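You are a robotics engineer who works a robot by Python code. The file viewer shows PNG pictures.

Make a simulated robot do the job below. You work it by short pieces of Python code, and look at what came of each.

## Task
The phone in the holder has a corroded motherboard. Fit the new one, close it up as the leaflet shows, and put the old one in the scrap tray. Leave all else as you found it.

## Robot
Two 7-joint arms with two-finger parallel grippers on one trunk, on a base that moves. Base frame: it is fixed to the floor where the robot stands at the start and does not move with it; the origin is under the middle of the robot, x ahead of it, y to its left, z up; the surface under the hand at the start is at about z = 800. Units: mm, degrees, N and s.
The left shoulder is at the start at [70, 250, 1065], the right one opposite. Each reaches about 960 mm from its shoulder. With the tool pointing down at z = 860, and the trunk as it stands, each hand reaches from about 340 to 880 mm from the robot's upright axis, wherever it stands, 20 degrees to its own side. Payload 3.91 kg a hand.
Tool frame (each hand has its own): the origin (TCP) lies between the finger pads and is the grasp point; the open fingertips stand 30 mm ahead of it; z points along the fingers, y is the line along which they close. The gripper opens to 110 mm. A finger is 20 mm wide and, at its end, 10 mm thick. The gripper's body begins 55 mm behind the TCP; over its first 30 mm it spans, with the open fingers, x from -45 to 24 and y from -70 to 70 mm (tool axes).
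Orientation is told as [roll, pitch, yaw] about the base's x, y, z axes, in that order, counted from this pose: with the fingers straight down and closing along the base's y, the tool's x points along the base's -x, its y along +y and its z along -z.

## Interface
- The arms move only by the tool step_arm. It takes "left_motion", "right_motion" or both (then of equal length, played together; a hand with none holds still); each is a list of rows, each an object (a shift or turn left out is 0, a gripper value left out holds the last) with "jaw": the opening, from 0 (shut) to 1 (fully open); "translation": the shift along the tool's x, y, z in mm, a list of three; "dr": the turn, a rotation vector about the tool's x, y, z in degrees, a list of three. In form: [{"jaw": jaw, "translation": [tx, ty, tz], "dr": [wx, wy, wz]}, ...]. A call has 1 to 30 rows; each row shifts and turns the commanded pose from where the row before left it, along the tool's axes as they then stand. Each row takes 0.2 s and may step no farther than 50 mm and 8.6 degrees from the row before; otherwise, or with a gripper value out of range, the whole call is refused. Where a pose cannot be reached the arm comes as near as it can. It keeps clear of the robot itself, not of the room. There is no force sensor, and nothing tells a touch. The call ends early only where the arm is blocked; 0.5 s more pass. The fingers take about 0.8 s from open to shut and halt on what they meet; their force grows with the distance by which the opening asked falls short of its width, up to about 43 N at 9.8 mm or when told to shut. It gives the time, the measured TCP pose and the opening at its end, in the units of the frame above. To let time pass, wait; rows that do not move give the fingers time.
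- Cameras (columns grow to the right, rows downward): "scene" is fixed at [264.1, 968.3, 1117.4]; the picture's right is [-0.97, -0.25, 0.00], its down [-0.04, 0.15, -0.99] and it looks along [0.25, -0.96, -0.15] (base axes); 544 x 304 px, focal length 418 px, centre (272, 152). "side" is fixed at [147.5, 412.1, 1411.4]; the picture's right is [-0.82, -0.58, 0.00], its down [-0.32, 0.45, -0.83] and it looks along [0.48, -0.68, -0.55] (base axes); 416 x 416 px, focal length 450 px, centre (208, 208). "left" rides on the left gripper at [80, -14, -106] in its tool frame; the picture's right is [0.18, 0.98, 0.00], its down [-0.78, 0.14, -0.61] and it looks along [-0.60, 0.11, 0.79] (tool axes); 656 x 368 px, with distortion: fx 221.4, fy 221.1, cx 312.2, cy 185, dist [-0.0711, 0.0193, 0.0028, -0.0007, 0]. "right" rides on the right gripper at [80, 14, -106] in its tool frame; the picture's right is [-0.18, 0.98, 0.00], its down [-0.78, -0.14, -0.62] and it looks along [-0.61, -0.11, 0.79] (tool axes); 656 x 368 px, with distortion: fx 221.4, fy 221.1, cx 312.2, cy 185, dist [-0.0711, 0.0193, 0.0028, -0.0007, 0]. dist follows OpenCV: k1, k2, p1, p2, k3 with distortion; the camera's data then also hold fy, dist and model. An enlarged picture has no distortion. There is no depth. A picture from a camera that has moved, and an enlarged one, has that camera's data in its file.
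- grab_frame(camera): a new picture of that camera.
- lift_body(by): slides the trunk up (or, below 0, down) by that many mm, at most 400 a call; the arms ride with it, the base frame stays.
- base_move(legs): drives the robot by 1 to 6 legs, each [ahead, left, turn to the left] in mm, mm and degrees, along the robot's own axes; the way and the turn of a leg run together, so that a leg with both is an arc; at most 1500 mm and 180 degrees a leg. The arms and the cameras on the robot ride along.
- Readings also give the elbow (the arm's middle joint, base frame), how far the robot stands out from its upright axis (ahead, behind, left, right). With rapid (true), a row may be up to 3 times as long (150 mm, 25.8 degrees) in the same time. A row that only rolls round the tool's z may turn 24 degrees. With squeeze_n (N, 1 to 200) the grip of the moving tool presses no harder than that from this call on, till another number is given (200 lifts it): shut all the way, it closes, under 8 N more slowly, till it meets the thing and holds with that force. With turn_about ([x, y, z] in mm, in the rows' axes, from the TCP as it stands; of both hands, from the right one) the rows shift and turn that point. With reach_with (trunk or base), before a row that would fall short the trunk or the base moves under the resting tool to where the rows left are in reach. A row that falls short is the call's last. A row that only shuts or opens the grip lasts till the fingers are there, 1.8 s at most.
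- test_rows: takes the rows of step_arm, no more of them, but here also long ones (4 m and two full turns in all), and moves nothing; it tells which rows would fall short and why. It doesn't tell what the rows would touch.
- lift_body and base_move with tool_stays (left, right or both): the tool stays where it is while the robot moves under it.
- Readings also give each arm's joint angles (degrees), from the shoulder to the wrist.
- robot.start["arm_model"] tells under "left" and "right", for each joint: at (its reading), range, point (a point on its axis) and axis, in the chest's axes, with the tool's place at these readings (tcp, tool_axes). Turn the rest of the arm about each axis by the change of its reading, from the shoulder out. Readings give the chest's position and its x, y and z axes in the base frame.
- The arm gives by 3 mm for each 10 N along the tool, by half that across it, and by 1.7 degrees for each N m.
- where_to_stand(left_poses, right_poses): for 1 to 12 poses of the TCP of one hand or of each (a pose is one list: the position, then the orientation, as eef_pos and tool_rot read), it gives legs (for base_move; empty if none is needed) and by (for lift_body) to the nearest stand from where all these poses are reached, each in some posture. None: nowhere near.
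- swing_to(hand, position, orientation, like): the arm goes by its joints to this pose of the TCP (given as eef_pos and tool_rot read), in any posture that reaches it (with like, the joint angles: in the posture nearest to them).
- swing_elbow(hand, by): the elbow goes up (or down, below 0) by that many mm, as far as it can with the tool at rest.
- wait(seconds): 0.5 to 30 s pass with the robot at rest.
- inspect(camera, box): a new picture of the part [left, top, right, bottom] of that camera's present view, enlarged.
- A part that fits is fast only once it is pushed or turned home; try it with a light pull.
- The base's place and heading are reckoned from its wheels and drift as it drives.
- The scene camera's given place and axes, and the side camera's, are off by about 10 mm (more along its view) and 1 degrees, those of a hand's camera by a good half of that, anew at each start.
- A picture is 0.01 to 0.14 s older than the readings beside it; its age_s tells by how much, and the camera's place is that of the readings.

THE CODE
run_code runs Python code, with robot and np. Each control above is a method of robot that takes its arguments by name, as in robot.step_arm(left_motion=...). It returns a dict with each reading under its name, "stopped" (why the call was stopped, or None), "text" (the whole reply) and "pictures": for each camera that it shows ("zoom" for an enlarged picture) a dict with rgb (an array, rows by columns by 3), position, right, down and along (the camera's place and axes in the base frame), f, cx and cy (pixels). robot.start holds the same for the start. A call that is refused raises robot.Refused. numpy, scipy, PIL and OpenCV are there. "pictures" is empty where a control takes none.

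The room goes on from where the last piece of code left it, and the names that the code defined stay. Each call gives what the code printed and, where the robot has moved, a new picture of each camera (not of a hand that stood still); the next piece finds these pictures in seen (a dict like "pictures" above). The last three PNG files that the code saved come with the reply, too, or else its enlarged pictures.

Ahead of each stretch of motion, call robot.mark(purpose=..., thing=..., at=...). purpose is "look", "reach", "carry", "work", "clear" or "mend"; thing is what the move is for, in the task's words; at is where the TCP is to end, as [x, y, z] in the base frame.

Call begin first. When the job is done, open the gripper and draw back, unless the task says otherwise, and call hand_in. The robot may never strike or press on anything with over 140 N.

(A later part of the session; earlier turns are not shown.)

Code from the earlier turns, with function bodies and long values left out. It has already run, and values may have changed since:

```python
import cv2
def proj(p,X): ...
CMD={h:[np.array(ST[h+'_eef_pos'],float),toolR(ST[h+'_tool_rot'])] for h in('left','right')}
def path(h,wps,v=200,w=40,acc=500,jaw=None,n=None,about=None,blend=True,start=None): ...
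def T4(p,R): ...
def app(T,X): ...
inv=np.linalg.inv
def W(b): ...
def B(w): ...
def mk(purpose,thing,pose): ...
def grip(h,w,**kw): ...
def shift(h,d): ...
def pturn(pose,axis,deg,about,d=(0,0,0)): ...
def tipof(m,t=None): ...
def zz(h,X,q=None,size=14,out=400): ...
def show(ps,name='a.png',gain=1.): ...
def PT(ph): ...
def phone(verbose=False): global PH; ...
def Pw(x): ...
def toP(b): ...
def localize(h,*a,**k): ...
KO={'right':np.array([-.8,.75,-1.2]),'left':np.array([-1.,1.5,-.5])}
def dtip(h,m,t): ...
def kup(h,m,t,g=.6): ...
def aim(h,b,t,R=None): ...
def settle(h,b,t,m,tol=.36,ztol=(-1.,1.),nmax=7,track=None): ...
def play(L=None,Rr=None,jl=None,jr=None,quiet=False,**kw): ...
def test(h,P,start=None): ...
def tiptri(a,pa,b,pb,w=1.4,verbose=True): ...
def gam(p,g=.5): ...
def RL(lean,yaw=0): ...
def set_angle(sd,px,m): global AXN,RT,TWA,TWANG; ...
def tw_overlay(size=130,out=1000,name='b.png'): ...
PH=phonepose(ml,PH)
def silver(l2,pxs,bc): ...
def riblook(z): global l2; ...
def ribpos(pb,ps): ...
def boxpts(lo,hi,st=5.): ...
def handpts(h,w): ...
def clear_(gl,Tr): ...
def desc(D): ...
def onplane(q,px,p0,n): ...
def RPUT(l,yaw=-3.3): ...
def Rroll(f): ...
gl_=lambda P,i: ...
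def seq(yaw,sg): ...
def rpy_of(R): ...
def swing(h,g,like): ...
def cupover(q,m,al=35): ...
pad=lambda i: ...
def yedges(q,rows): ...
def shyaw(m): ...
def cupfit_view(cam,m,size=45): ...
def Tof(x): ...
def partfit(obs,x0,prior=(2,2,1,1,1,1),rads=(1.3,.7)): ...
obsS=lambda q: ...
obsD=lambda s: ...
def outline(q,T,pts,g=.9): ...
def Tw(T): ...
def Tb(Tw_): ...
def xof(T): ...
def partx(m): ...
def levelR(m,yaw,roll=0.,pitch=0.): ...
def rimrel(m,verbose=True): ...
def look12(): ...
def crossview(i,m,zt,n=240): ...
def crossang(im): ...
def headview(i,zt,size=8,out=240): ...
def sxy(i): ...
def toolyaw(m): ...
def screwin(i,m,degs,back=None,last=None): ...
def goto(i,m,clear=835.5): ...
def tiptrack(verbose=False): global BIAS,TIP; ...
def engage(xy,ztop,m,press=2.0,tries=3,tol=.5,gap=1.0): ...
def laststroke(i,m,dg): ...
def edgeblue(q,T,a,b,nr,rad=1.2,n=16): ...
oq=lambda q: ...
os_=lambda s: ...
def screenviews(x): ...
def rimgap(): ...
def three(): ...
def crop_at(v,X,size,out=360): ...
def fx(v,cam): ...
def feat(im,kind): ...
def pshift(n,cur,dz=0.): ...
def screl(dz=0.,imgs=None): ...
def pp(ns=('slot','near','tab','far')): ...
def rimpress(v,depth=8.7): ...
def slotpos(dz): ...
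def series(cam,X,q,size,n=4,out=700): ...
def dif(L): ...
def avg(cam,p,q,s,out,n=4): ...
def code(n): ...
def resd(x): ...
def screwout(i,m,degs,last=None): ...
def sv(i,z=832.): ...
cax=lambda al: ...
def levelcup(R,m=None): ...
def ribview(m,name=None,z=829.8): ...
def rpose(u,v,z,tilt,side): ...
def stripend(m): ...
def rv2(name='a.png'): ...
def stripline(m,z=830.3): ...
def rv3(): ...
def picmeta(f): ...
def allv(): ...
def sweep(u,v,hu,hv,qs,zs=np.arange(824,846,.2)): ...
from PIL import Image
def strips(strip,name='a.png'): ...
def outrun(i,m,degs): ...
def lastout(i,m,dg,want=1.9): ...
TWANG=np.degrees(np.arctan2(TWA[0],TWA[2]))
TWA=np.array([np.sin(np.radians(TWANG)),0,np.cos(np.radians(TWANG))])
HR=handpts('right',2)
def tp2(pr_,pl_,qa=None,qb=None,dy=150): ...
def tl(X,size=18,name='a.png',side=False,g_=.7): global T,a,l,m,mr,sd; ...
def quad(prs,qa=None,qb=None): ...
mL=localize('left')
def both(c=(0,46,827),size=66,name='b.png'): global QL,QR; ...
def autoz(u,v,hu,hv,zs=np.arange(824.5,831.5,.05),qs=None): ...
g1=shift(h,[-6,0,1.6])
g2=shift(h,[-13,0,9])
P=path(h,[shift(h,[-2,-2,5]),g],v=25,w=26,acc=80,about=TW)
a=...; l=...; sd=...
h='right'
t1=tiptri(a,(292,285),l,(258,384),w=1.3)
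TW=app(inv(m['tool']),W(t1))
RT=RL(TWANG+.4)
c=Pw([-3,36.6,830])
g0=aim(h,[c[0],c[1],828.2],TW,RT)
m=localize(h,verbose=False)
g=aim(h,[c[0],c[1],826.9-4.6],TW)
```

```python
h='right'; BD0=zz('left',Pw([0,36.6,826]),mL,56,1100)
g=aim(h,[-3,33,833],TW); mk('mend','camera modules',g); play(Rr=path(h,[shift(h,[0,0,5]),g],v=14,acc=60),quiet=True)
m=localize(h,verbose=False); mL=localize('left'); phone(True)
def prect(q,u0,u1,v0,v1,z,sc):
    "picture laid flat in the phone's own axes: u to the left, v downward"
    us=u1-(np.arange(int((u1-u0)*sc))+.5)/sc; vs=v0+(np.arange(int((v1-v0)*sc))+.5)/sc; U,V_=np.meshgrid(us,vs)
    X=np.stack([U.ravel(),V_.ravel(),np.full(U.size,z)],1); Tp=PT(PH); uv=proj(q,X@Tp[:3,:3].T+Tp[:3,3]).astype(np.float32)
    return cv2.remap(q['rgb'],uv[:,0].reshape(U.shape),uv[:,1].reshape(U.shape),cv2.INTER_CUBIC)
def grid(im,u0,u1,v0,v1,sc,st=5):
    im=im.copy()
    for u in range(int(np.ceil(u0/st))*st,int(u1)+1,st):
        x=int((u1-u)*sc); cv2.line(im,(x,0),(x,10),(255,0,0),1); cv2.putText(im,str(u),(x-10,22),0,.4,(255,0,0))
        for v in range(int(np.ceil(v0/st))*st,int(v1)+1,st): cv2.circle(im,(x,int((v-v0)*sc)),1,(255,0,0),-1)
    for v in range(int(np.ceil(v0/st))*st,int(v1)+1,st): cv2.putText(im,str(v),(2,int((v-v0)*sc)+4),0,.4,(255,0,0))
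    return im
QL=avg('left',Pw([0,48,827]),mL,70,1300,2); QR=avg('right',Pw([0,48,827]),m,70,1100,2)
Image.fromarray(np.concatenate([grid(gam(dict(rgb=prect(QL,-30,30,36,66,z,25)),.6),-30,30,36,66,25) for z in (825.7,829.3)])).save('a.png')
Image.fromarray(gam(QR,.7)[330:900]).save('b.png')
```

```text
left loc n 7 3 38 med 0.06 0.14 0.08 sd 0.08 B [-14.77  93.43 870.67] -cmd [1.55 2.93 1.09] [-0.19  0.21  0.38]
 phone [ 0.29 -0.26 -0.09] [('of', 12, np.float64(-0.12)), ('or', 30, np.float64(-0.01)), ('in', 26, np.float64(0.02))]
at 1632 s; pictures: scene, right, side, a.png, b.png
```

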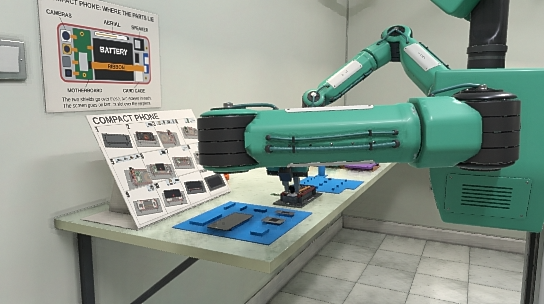

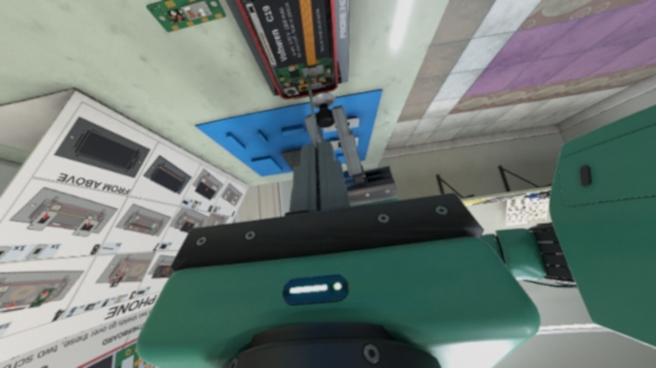

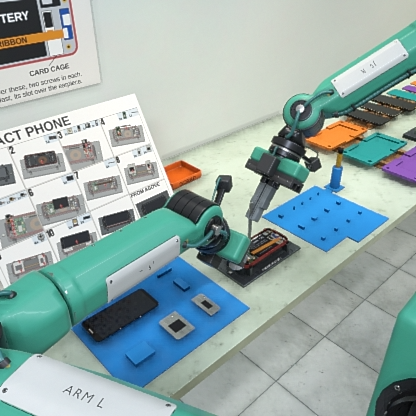

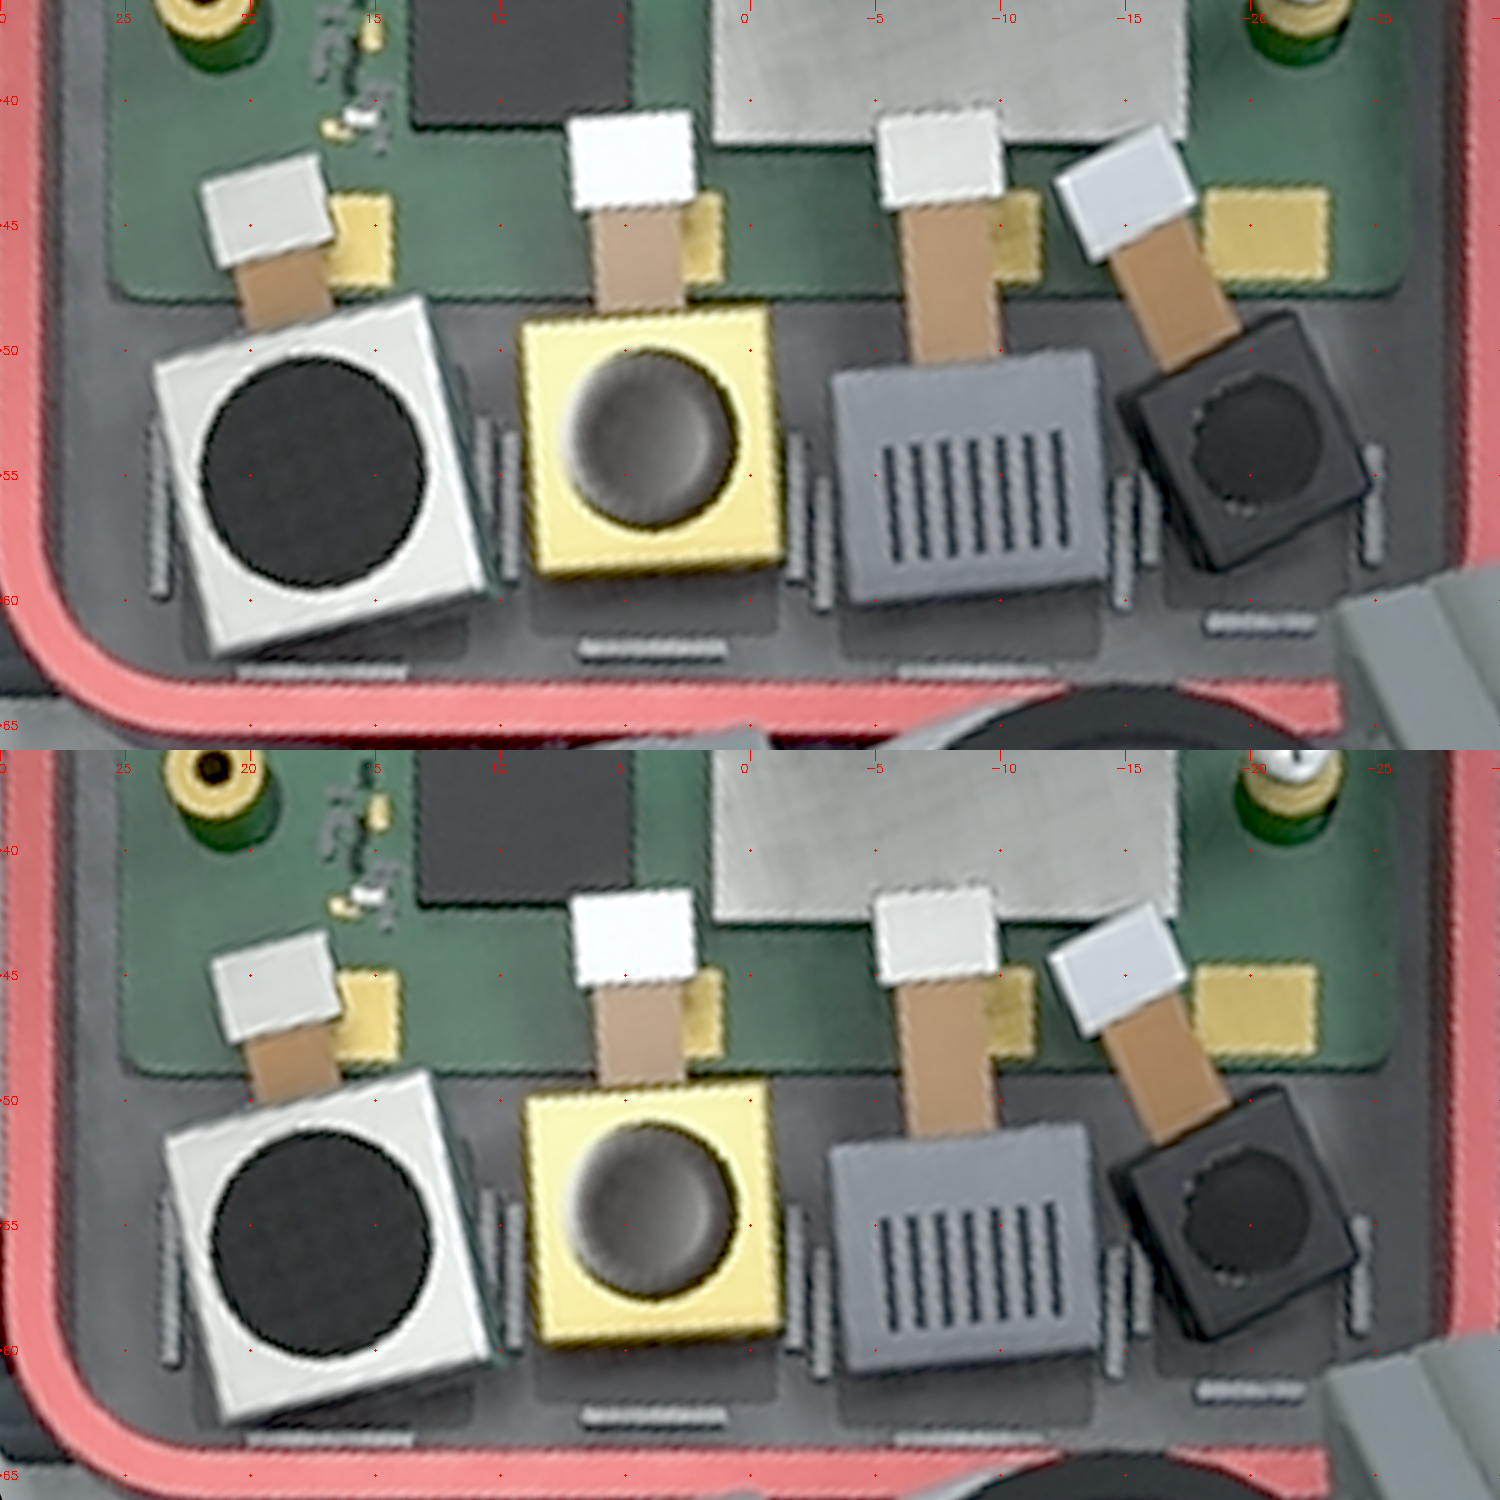

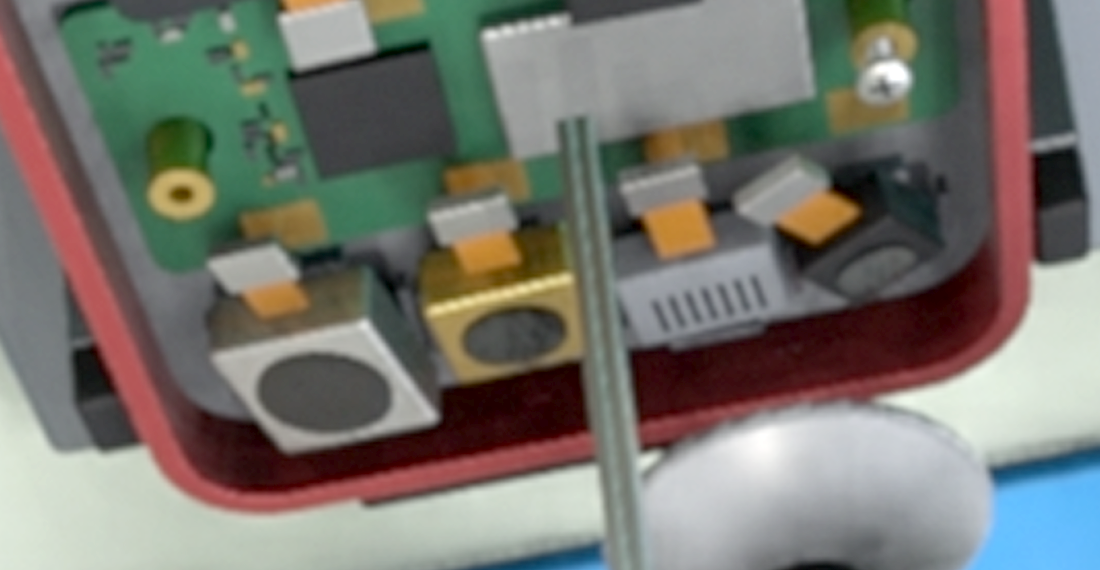

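```python
h='right'
def PB(p,z): x=Pw([p[0],p[1],z]); x[2]=z; return x
def nud(pts,z,thing,zs=830.8,v=5,tol=.42,back=.6):
    "shut tips come down at pts[0] and slide through the other points (phone axes), then lift"
    global m
    p0=PB(pts[0],z); mk('mend',thing,aim(h,PB(pts[-1],z),TW)); cur=B(app(m['tool'],TW)); hi=max(zs,cur[2])
    wp=[aim(h,[cur[0],cur[1],hi],TW)] if cur[2]<zs-.8 else []
    play(Rr=path(h,wp+[aim(h,[p0[0],p0[1],zs],TW)],v=25,acc=120),quiet=True); m=localize(h,verbose=False)
    m,e,n=settle(h,[p0[0],p0[1],zs],TW,m,tol+.15,(-1.,1.),nmax=2)
    play(Rr=path(h,[aim(h,p0,TW)],v=10,acc=60),quiet=True); m=localize(h,verbose=False); s0=toP(B(app(m['tool'],TW)))
    if abs(s0[2]-z)<.9: kup(h,m,TW,.6)
    play(Rr=path(h,[aim(h,PB(p,z),TW) for p in pts[1:]],v=v,acc=40),quiet=True); m=localize(h,verbose=False); s1=toP(B(app(m['tool'],TW)))
    print(thing,'from',s0.round(2),'to',s1.round(2),'wanted',pts[-1])
    d=np.array(pts[-2],float)-np.array(pts[-1],float); d=d/np.linalg.norm(d)*back
    play(Rr=path(h,[shift(h,[d[0],d[1],.8]),shift(h,[d[0],d[1],zs-z])],v=14,acc=80),quiet=True); m=localize(h,verbose=False)
def top(z=828.6,box=(-28,28,37,65),name='a.png',sc=26,rv=True):
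    global QL,QR
    c=Pw([(box[0]+box[1])/2,(box[2]+box[3])/2,827]); sz=max(box[1]-box[0],box[3]-box[2])*1.25
    QL=avg('left',c,mL,sz,1300,2); im=grid(gam(dict(rgb=prect(QL,*box,z,sc)),.6),*box,sc)
    if rv:
        QR=zz('right',c,m,sz*.92,im.shape[1]); k=im.shape[1]; im=np.concatenate([im,gam(QR,.7)[int(k*.31):int(k*.72)]])
    Image.fromarray(im).save(name)
KO[h]=dtip(h,m,TW)
nud([(3.0,39.5),(2.6,43.8)],827.4,'gold camera')
nud([(-9.2,39.5),(-9.8,43.8)],827.4,'earpiece')
top()
```

```text
right loc n 12 3 27 med 0.06 0.19 0.2 sd 0.08 B [  3.65  16.97 933.53] -cmd [ 1.11 -0.77  0.64] [-0.48  0.19  0.09]
right loc n 12 3 29 med 0.06 0.18 0.21 sd 0.08 B [  3.59  16.14 933.56] -cmd [ 1.14 -1.31  0.63] [-0.46  0.18  0.09]
gold camera from [  3.19  39.51 827.28] to [  2.29  44.49 827.66] wanted (2.6, 43.8)
earpiece from [ -8.8   40.14 827.35] to [-10.2   43.72 827.67] wanted (-9.8, 43.8)
at 1642 s; pictures: scene, right, side, a.png
```

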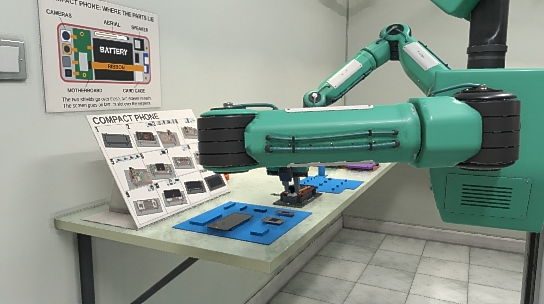

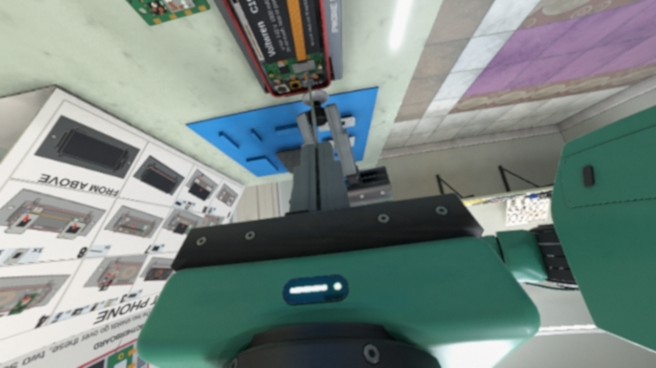

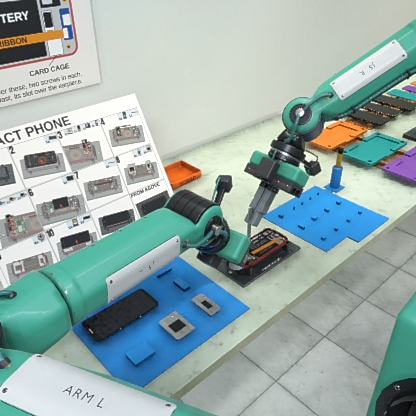

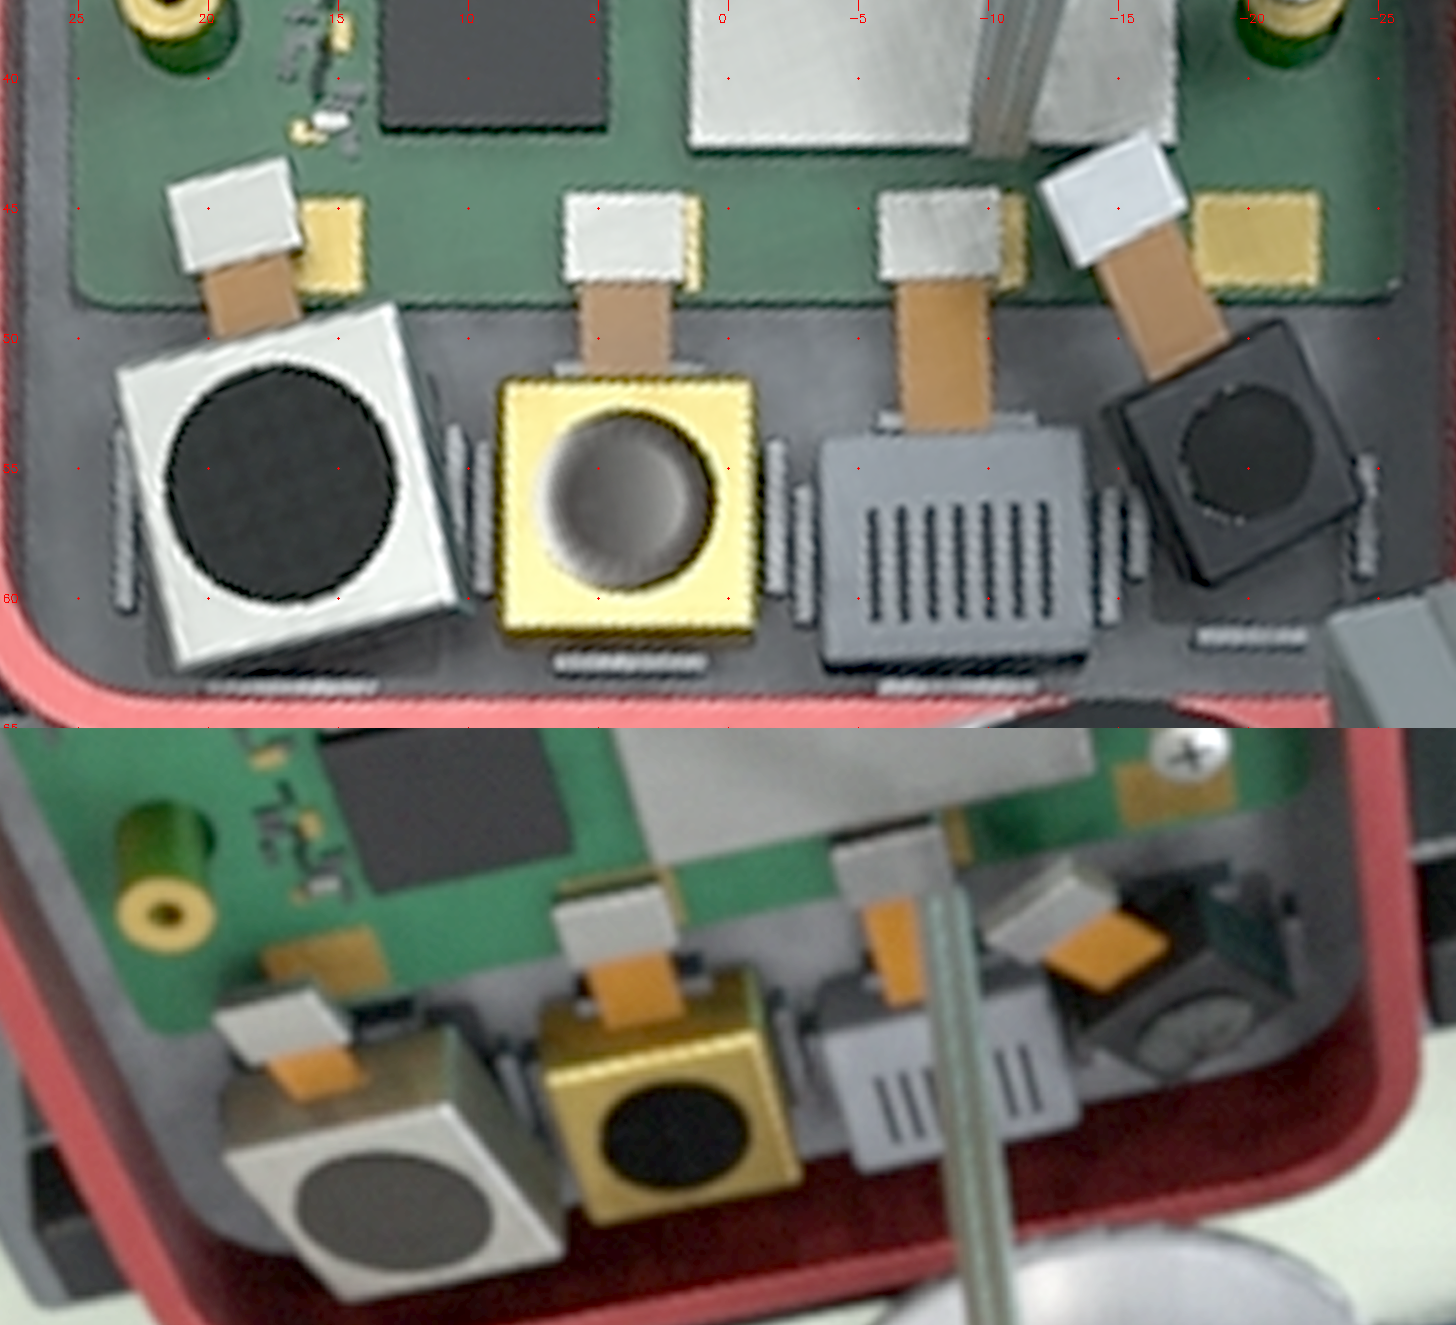

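```python
nud([(-10.5,45.7),(-17.0,46.0)],827.4,'black camera',zs=831.2)
nud([(23.4,45.7),(20.3,45.9)],826.3,'silver camera',zs=831.4)
top()
```

```text
black camera from [-11.54  45.95 827.02] to [-16.04  45.35 826.95] wanted (-17.0, 46.0)
right loc n 11 3 27 med 0.06 0.14 0.21 sd 0.09 B [-15.54  22.58 933.79] -cmd [ 0.71 -1.08  0.17] [-0.47  0.21  0.09]
right loc n 10 3 23 med 0.07 0.19 0.2 sd 0.13 B [ 23.62  23.07 934.23] -cmd [ 0.37 -1.18  0.38] [-0.49  0.18  0.1 ]
right loc n 10 3 23 med 0.07 0.11 0.21 sd 0.09 B [ 24.05  23.87 928.76] -cmd [ 0.69 -0.13  0.07] [-0.47  0.2   0.12]
right loc n 11 3 23 med 0.06 0.17 0.22 sd 0.11 B [ 21.01  22.72 929.19] -cmd [ 0.96 -0.66  0.36] [-0.48  0.18  0.1 ]
silver camera from [ 23.63  46.98 826.06] to [ 20.64  45.81 826.49] wanted (20.3, 45.9)
at 1652 s; pictures: scene, right, side, a.png
```

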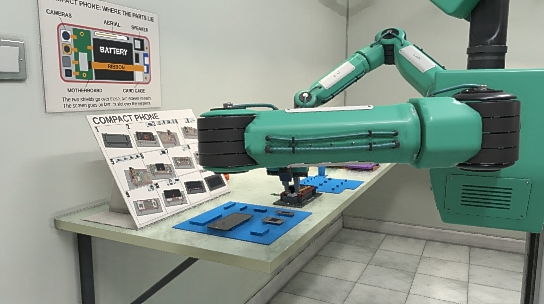

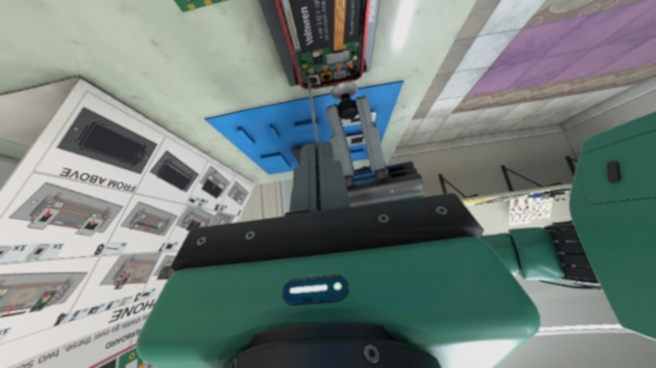

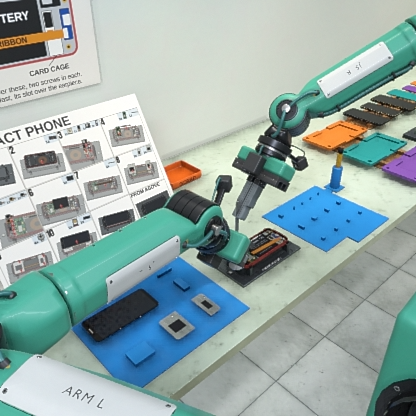

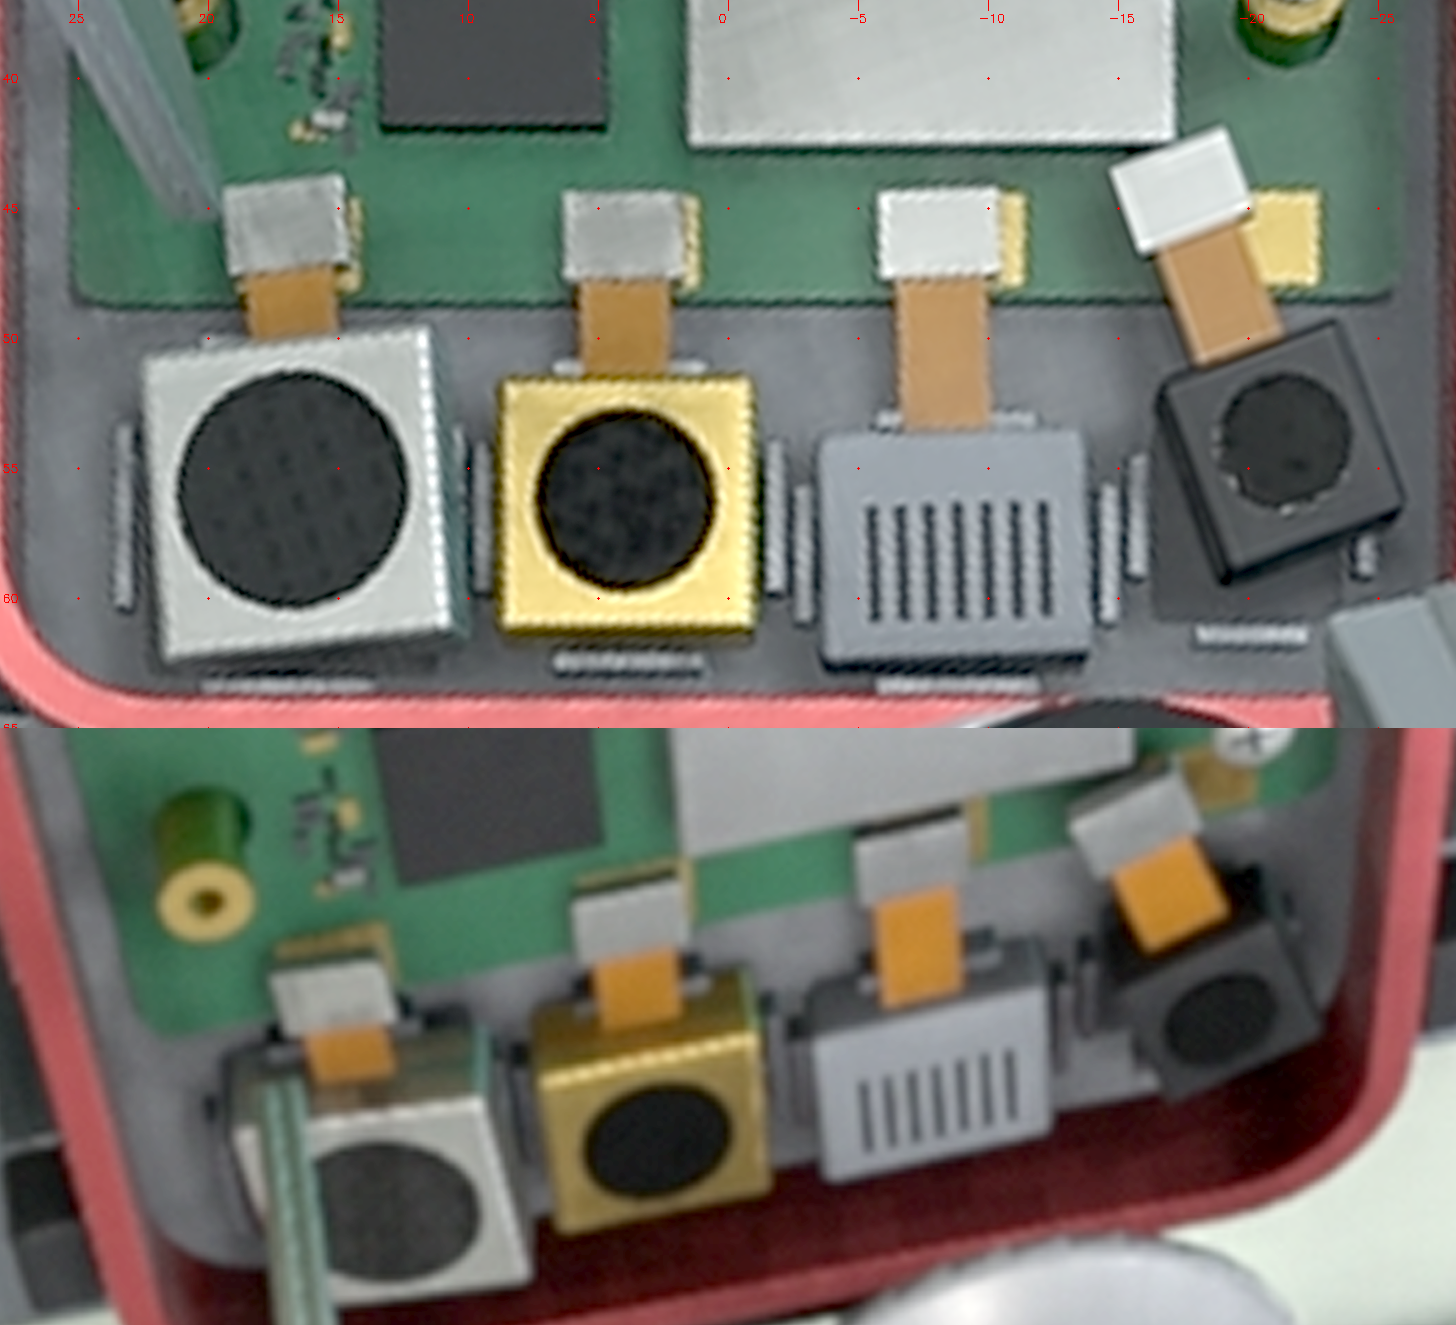

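```python
h='right'; R_keep=CMD[h][1].copy()
g=pturn(tuple(CMD[h]),[1,0,0],4,TW,[-5,5,1.2]); mk('mend','silver camera',g); play(Rr=path(h,[g],v=20,w=10,about=TW),quiet=True); m=localize(h,verbose=False)
print(clear_(tuple(CMD['left']),T4(*aim(h,PB((8.3,59.3),829.2),TW))))
nud([(8.0,59.3),(10.6,59.5)],829.3,'silver camera',zs=832.)
nud([(-23.0,47.5),(-22.7,52.0)],827.8,'black camera',zs=832.)
top()
```

```text
right loc n 11 3 22 med 0.05 0.16 0.22 sd 0.09 B [ 15.7   19.97 932.87] -cmd [ 0.05 -1.23 -0.29] [-0.27  0.25  0.04]
[(9, 'fing', 'tw'), (41, 'cam', 'body'), (42, 'fing', 'fing')]
right loc n 12 3 22 med 0.05 0.16 0.23 sd 0.08 B [  8.44  28.67 930.5 ] -cmd [ 0.59 -1.45  0.44] [-0.28  0.21  0.08]
right loc n 12 3 18 med 0.04 0.13 0.26 sd 0.09 B [ 10.88  29.9  930.47] -cmd [ 0.43 -0.49  0.7 ] [-0.28  0.18  0.1 ]
silver camera from [  8.    59.21 829.75] to [ 10.48  60.44 829.72] wanted (10.6, 59.5)
right loc n 12 3 22 med 0.04 0.13 0.24 sd 0.08 B [ 10.34  29.17 932.97] -cmd [ 0.48 -1.21  0.51] [-0.29  0.22  0.11]
black camera from [-23.37  47.2  828.37] to [-22.64  52.21 827.66] wanted (-22.7, 52.0)
at 1663 s; pictures: scene, right, side, a.png
```

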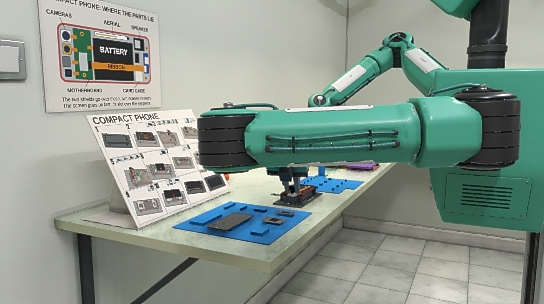

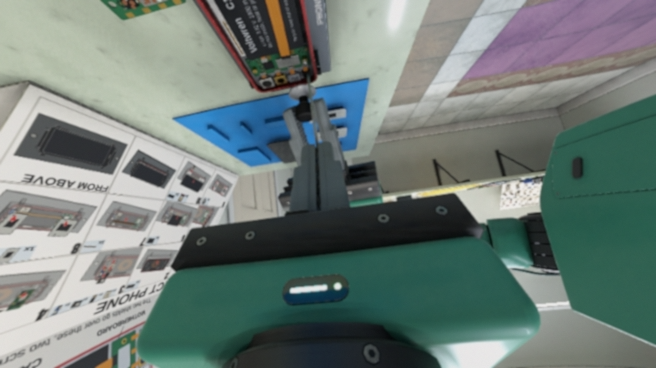

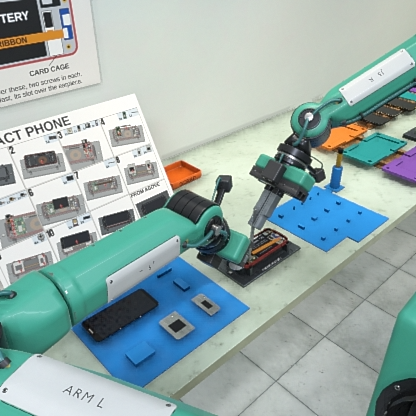

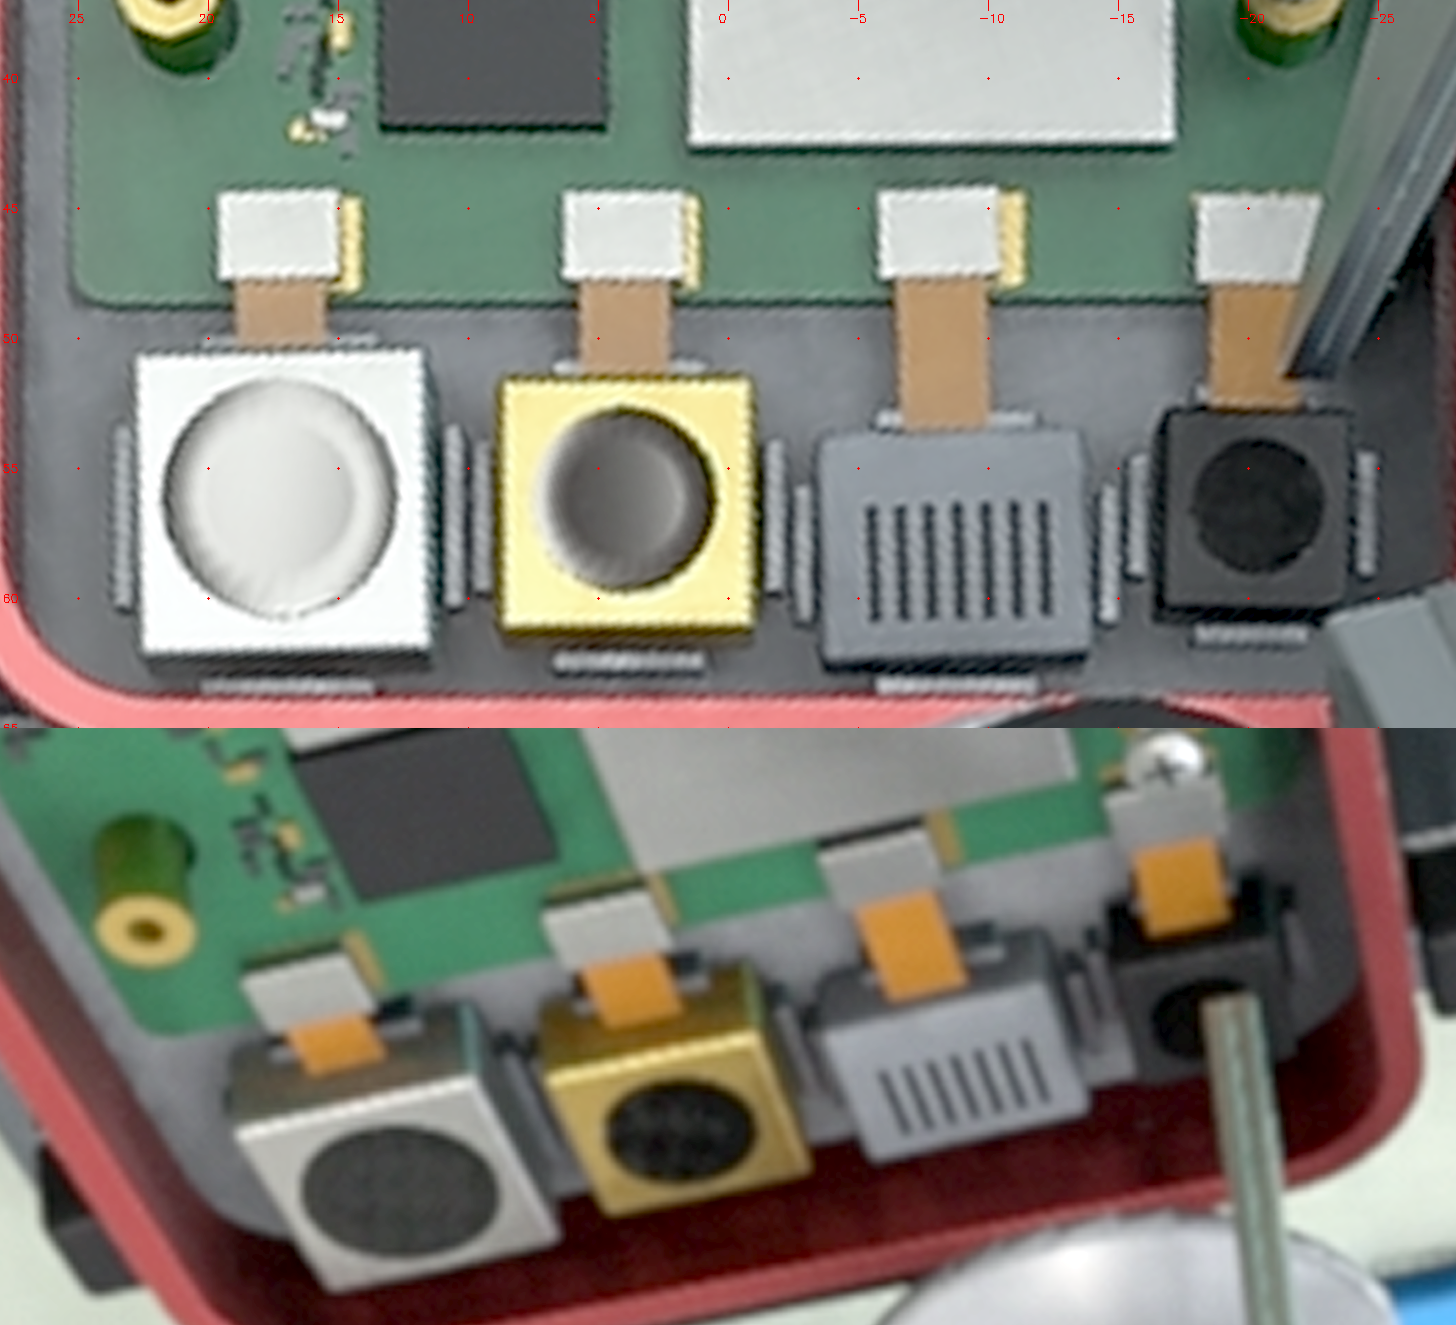

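```python
h='right'
def snap(box=(-30,30,22,66),z=826.):
    c=Pw([(box[0]+box[1])/2,(box[2]+box[3])/2,827]); return avg('left',c,mL,max(box[1]-box[0],box[3]-box[2])*1.25,1300,3)
def mv(q0,q1,box,z):
    A=prect(q0,box[0],box[1],box[2],box[3],z,20).astype(np.float32); Bm=prect(q1,box[0]-1.5,box[1]+1.5,box[2]-1.5,box[3]+1.5,z,20).astype(np.float32)
    f=lambda im:(lambda g_:np.hypot(cv2.Sobel(g_,cv2.CV_32F,1,0),cv2.Sobel(g_,cv2.CV_32F,0,1)))(cv2.GaussianBlur(np.log(im.mean(2)+20),(0,0),2))
    r=cv2.matchTemplate(f(Bm),f(A),cv2.TM_CCOEFF_NORMED); iy,ix=np.unravel_index(r.argmax(),r.shape); iy=np.clip(iy,1,r.shape[0]-2); ix=np.clip(ix,1,r.shape[1]-2)
    sub=lambda l_,c_,r_:.5*(l_-r_)/(l_-2*c_+r_); return np.array([-(ix-30+sub(*r[iy,ix-1:ix+2]))/20,(iy-30+sub(*r[iy-1:iy+2,ix]))/20]).round(2),round(float(r.max()),2)
REG={'frame':((22,29.5,58,65.5),830.5),'rib':((-3.5,-1.2,52.5,61),825.7),'board n':((-25,-18,25.5,32.5),825.5),'board f':((14,26,38.8,42.5),825.5),'cam1':((12,22,51.5,60.5),829.3),'cam2':((-.5,8.3,52,60.5),828.5),'ear':((-13,-4.5,55,61.5),827.6),'cam3':((-23.5,-17.3,53,59.5),828.2),
     'p1':((14.5,20.3,43,47.6),826.5),'p2':((1.2,7,43,47.6),826.5),'p3':((-11,-5.3,43,47.6),826.5),'p4':((-23.4,-17.6,43,47.6),826.5)}
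def moved(q0,q1,ks=None): print({k:(mv(q0,q1,*REG[k])[0].tolist(),mv(q0,q1,*REG[k])[1]) for k in (ks or REG)})
g=aim(h,PB((3.2,37.5),834),TW,RL(TWANG+.4)); mk('mend','new motherboard',g); play(Rr=path(h,[shift(h,[0,0,2.5]),g],v=25,w=10,about=TW),quiet=True); m=localize(h,verbose=False); KO[h]=dtip(h,m,TW)
Q0=snap()
nud([(3.2,37.5),(4.9,37.5)],826.1,'new motherboard',zs=829.)
Q1=snap(); moved(Q0,Q1)
Image.fromarray(np.concatenate([grid(gam(dict(rgb=prect(q,-28,28,24,50,825.4,26)),.6),-28,28,24,50,26) for q in (Q0,Q1)])).save('a.png')
```

```text
new motherboard from [  3.54  36.85 826.52] to [  5.53  37.69 825.96] wanted (4.9, 37.5)
{'frame': ([-0.01, -0.04], 0.96), 'rib': ([-0.02, -0.03], 0.92), 'board n': ([0.0, -0.03], 0.92), 'board f': ([0.01, -0.01], 0.94), 'cam1': ([-0.0, -0.03], 0.99), 'cam2': ([-0.02, -0.02], 0.95), 'ear': ([-0.01, -0.03], 0.99), 'cam3': ([-0.01, -0.01], 0.94), 'p1': ([-0.0, -0.03], 0.97), 'p2': ([0.01, -0.03], 0.94), 'p3': ([-0.01, -0.03], 0.98), 'p4': ([-0.01, -0.02], 0.97)}
at 1669 s; pictures: scene, right, side, a.png
```

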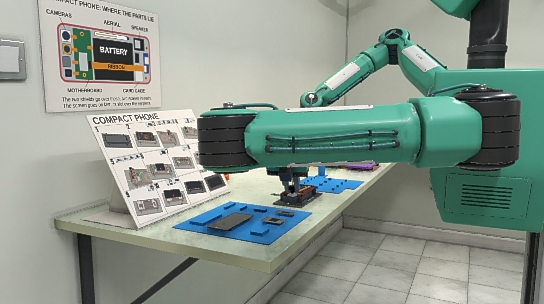

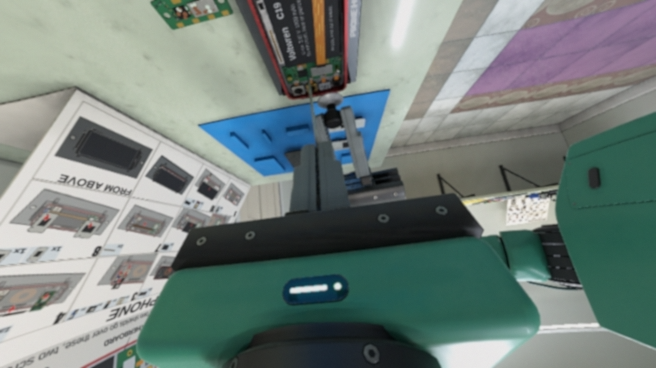

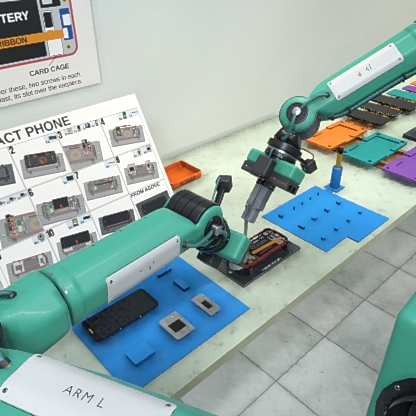

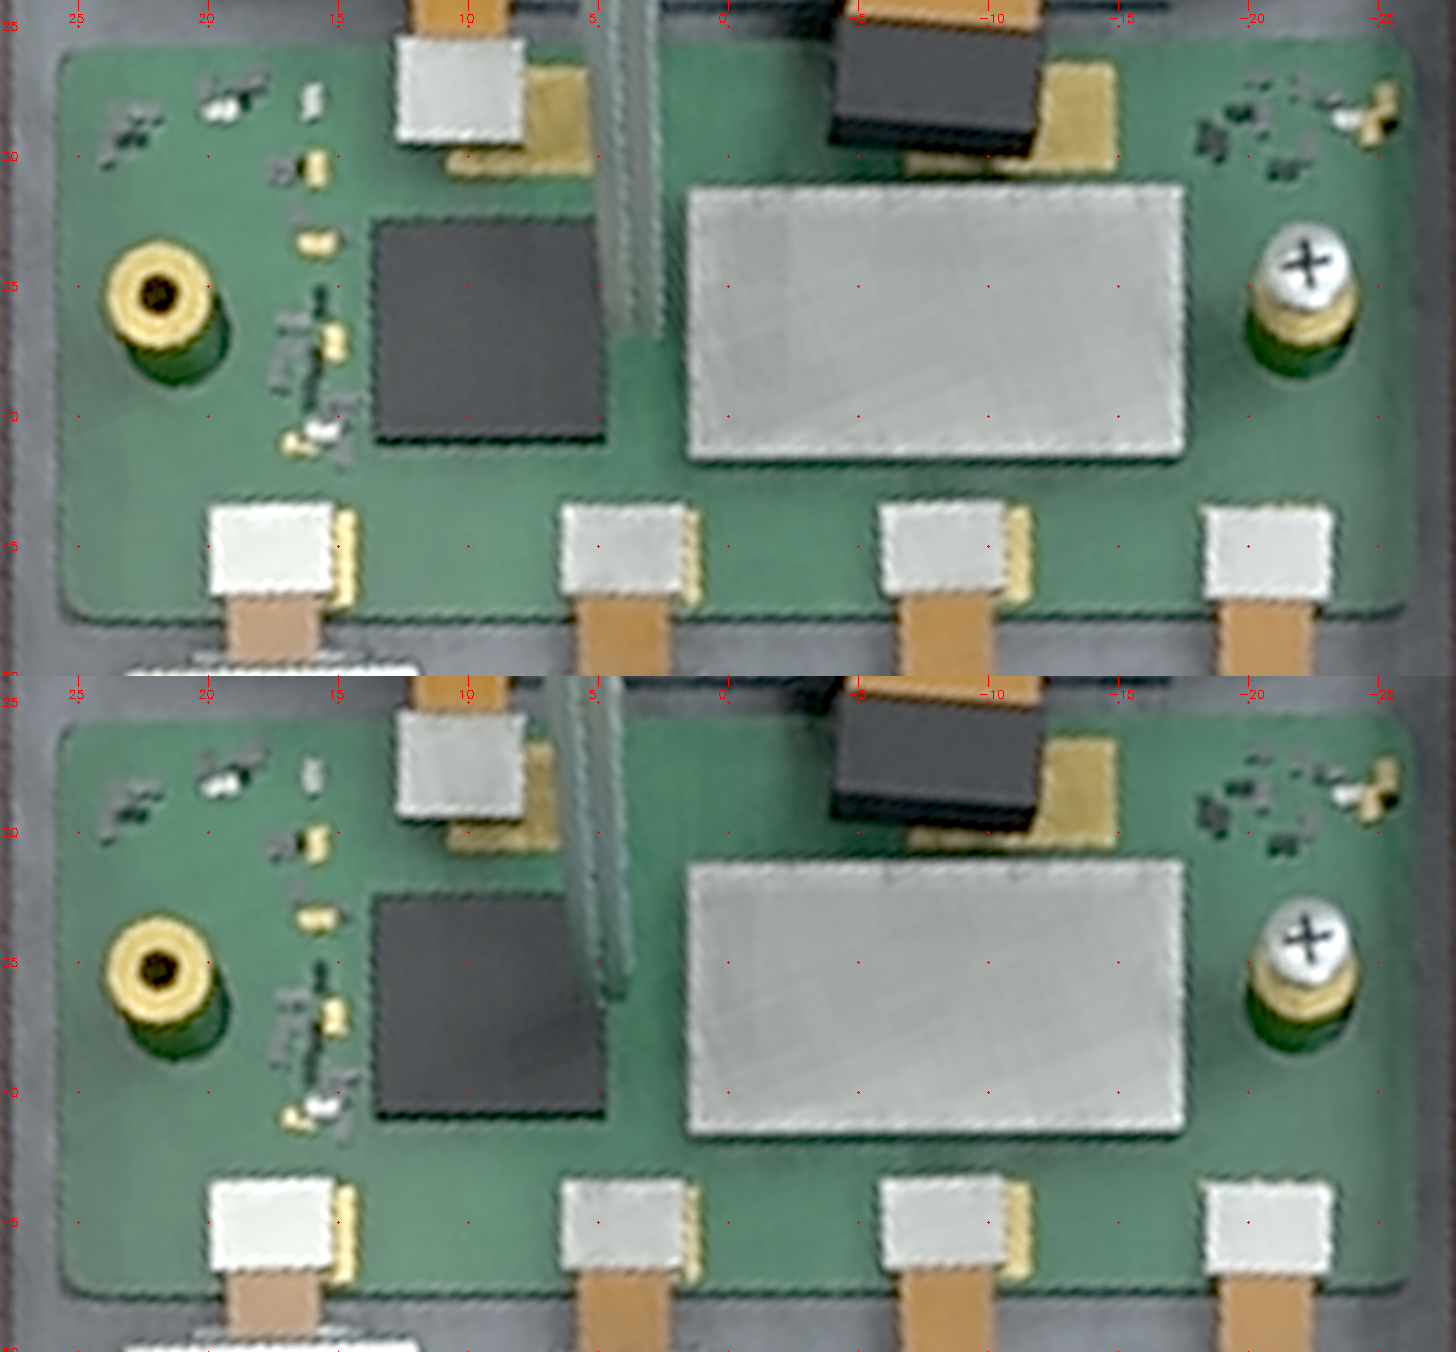

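```python
nud([(-2.3,43.9),(-2.3,41.6)],826.0,'new motherboard',zs=829.)
Q2=snap(); moved(Q1,Q2)
```

```text
right loc n 12 3 27 med 0.06 0.18 0.2 sd 0.08 B [ -1.74  20.72 931.05] -cmd [ 0.91 -0.89 -0.23] [-0.07 -0.08  0.15]
right loc n 12 3 27 med 0.09 0.11 0.21 sd 0.09 B [ -2.33  18.46 929.68] -cmd [ 0.62 -0.94  0.91] [-0.03  0.12  0.21]
new motherboard from [ -2.71  43.36 826.2 ] to [ -2.63  42.32 827.17] wanted (-2.3, 41.6)
right loc n 12 3 27 med 0.06 0.35 0.21 sd 0.08 B [ -2.5   19.04 932.82] -cmd [ 0.45 -0.91  1.05] [-0.4   0.19  0.14]
{'frame': ([-0.01, -0.23], 0.8), 'rib': ([-0.06, -0.15], 0.9), 'board n': ([0.15, -0.15], 0.88), 'board f': ([0.19, -0.38], 0.91), 'cam1': ([0.01, -0.24], 0.97), 'cam2': ([-0.08, -0.26], 0.84), 'ear': ([0.02, -0.32], 0.89), 'cam3': ([-0.04, -0.33], 0.88), 'p1': ([-0.28, -0.25], 0.85), 'p2': ([-0.07, -0.25], 0.83), 'p3': ([-0.44, -0.37], 0.83), 'p4': ([-0.08, -0.35], 0.85)}
at 1673 s; pictures: scene, right, side, 20443_zoom.png, 20444_zoom.png, 20445_zoom.png
```

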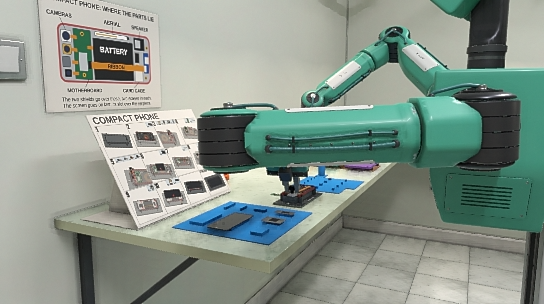

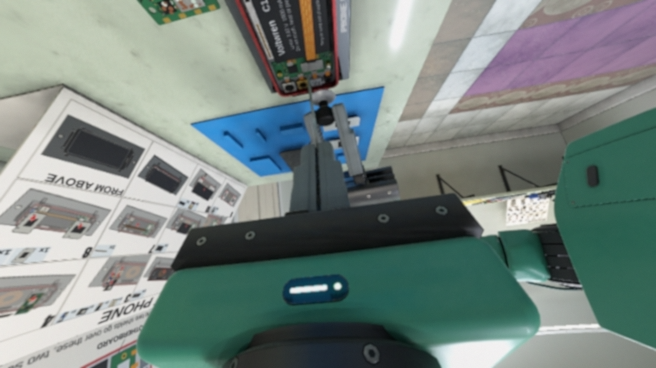

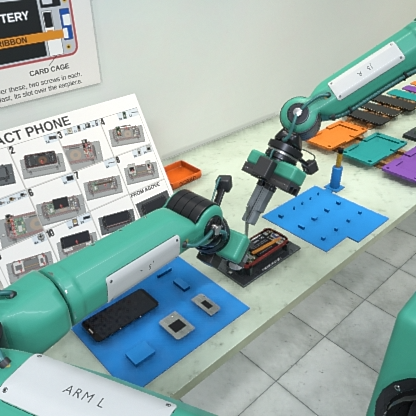

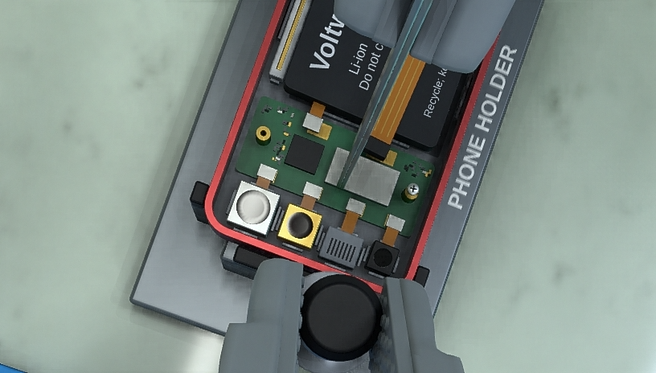

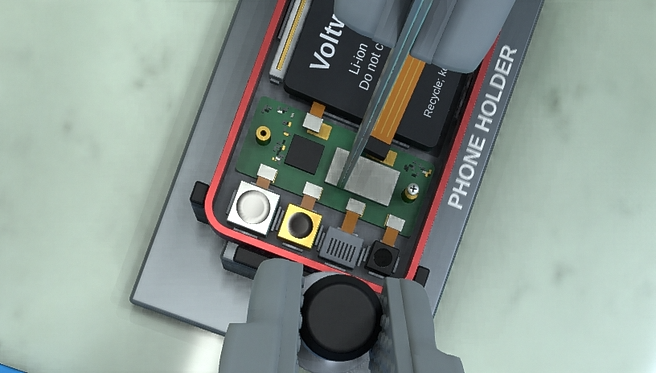

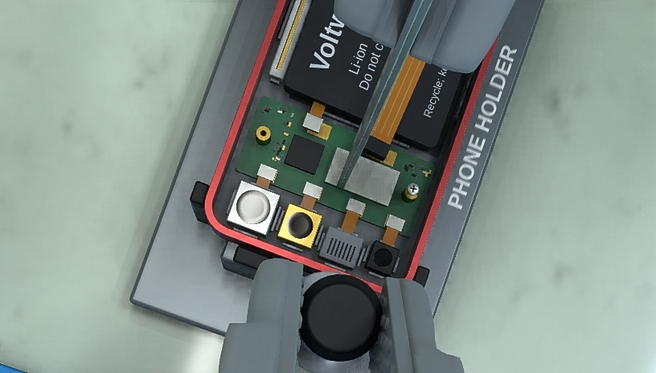

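```python
phone(True); mL=localize('left'); Q2=snap()
Image.fromarray(np.concatenate([grid(gam(dict(rgb=prect(q,-28,28,30,64,825.6,22)),.6),-28,28,30,64,22) for q in (Q1,Q2)])).save('a.png')
```

```text
phone [-0.02 -0.65 -0.09] [('of', 13, np.float64(-0.04)), ('or', 30, np.float64(-0.0)), ('in', 27, np.float64(0.15))]
left loc n 8 3 34 med 0.05 0.09 0.09 sd 0.08 B [-14.71  93.26 870.52] -cmd [1.61 2.77 0.94] [-0.17  0.28  0.31]
at 1673 s; pictures: a.png
```

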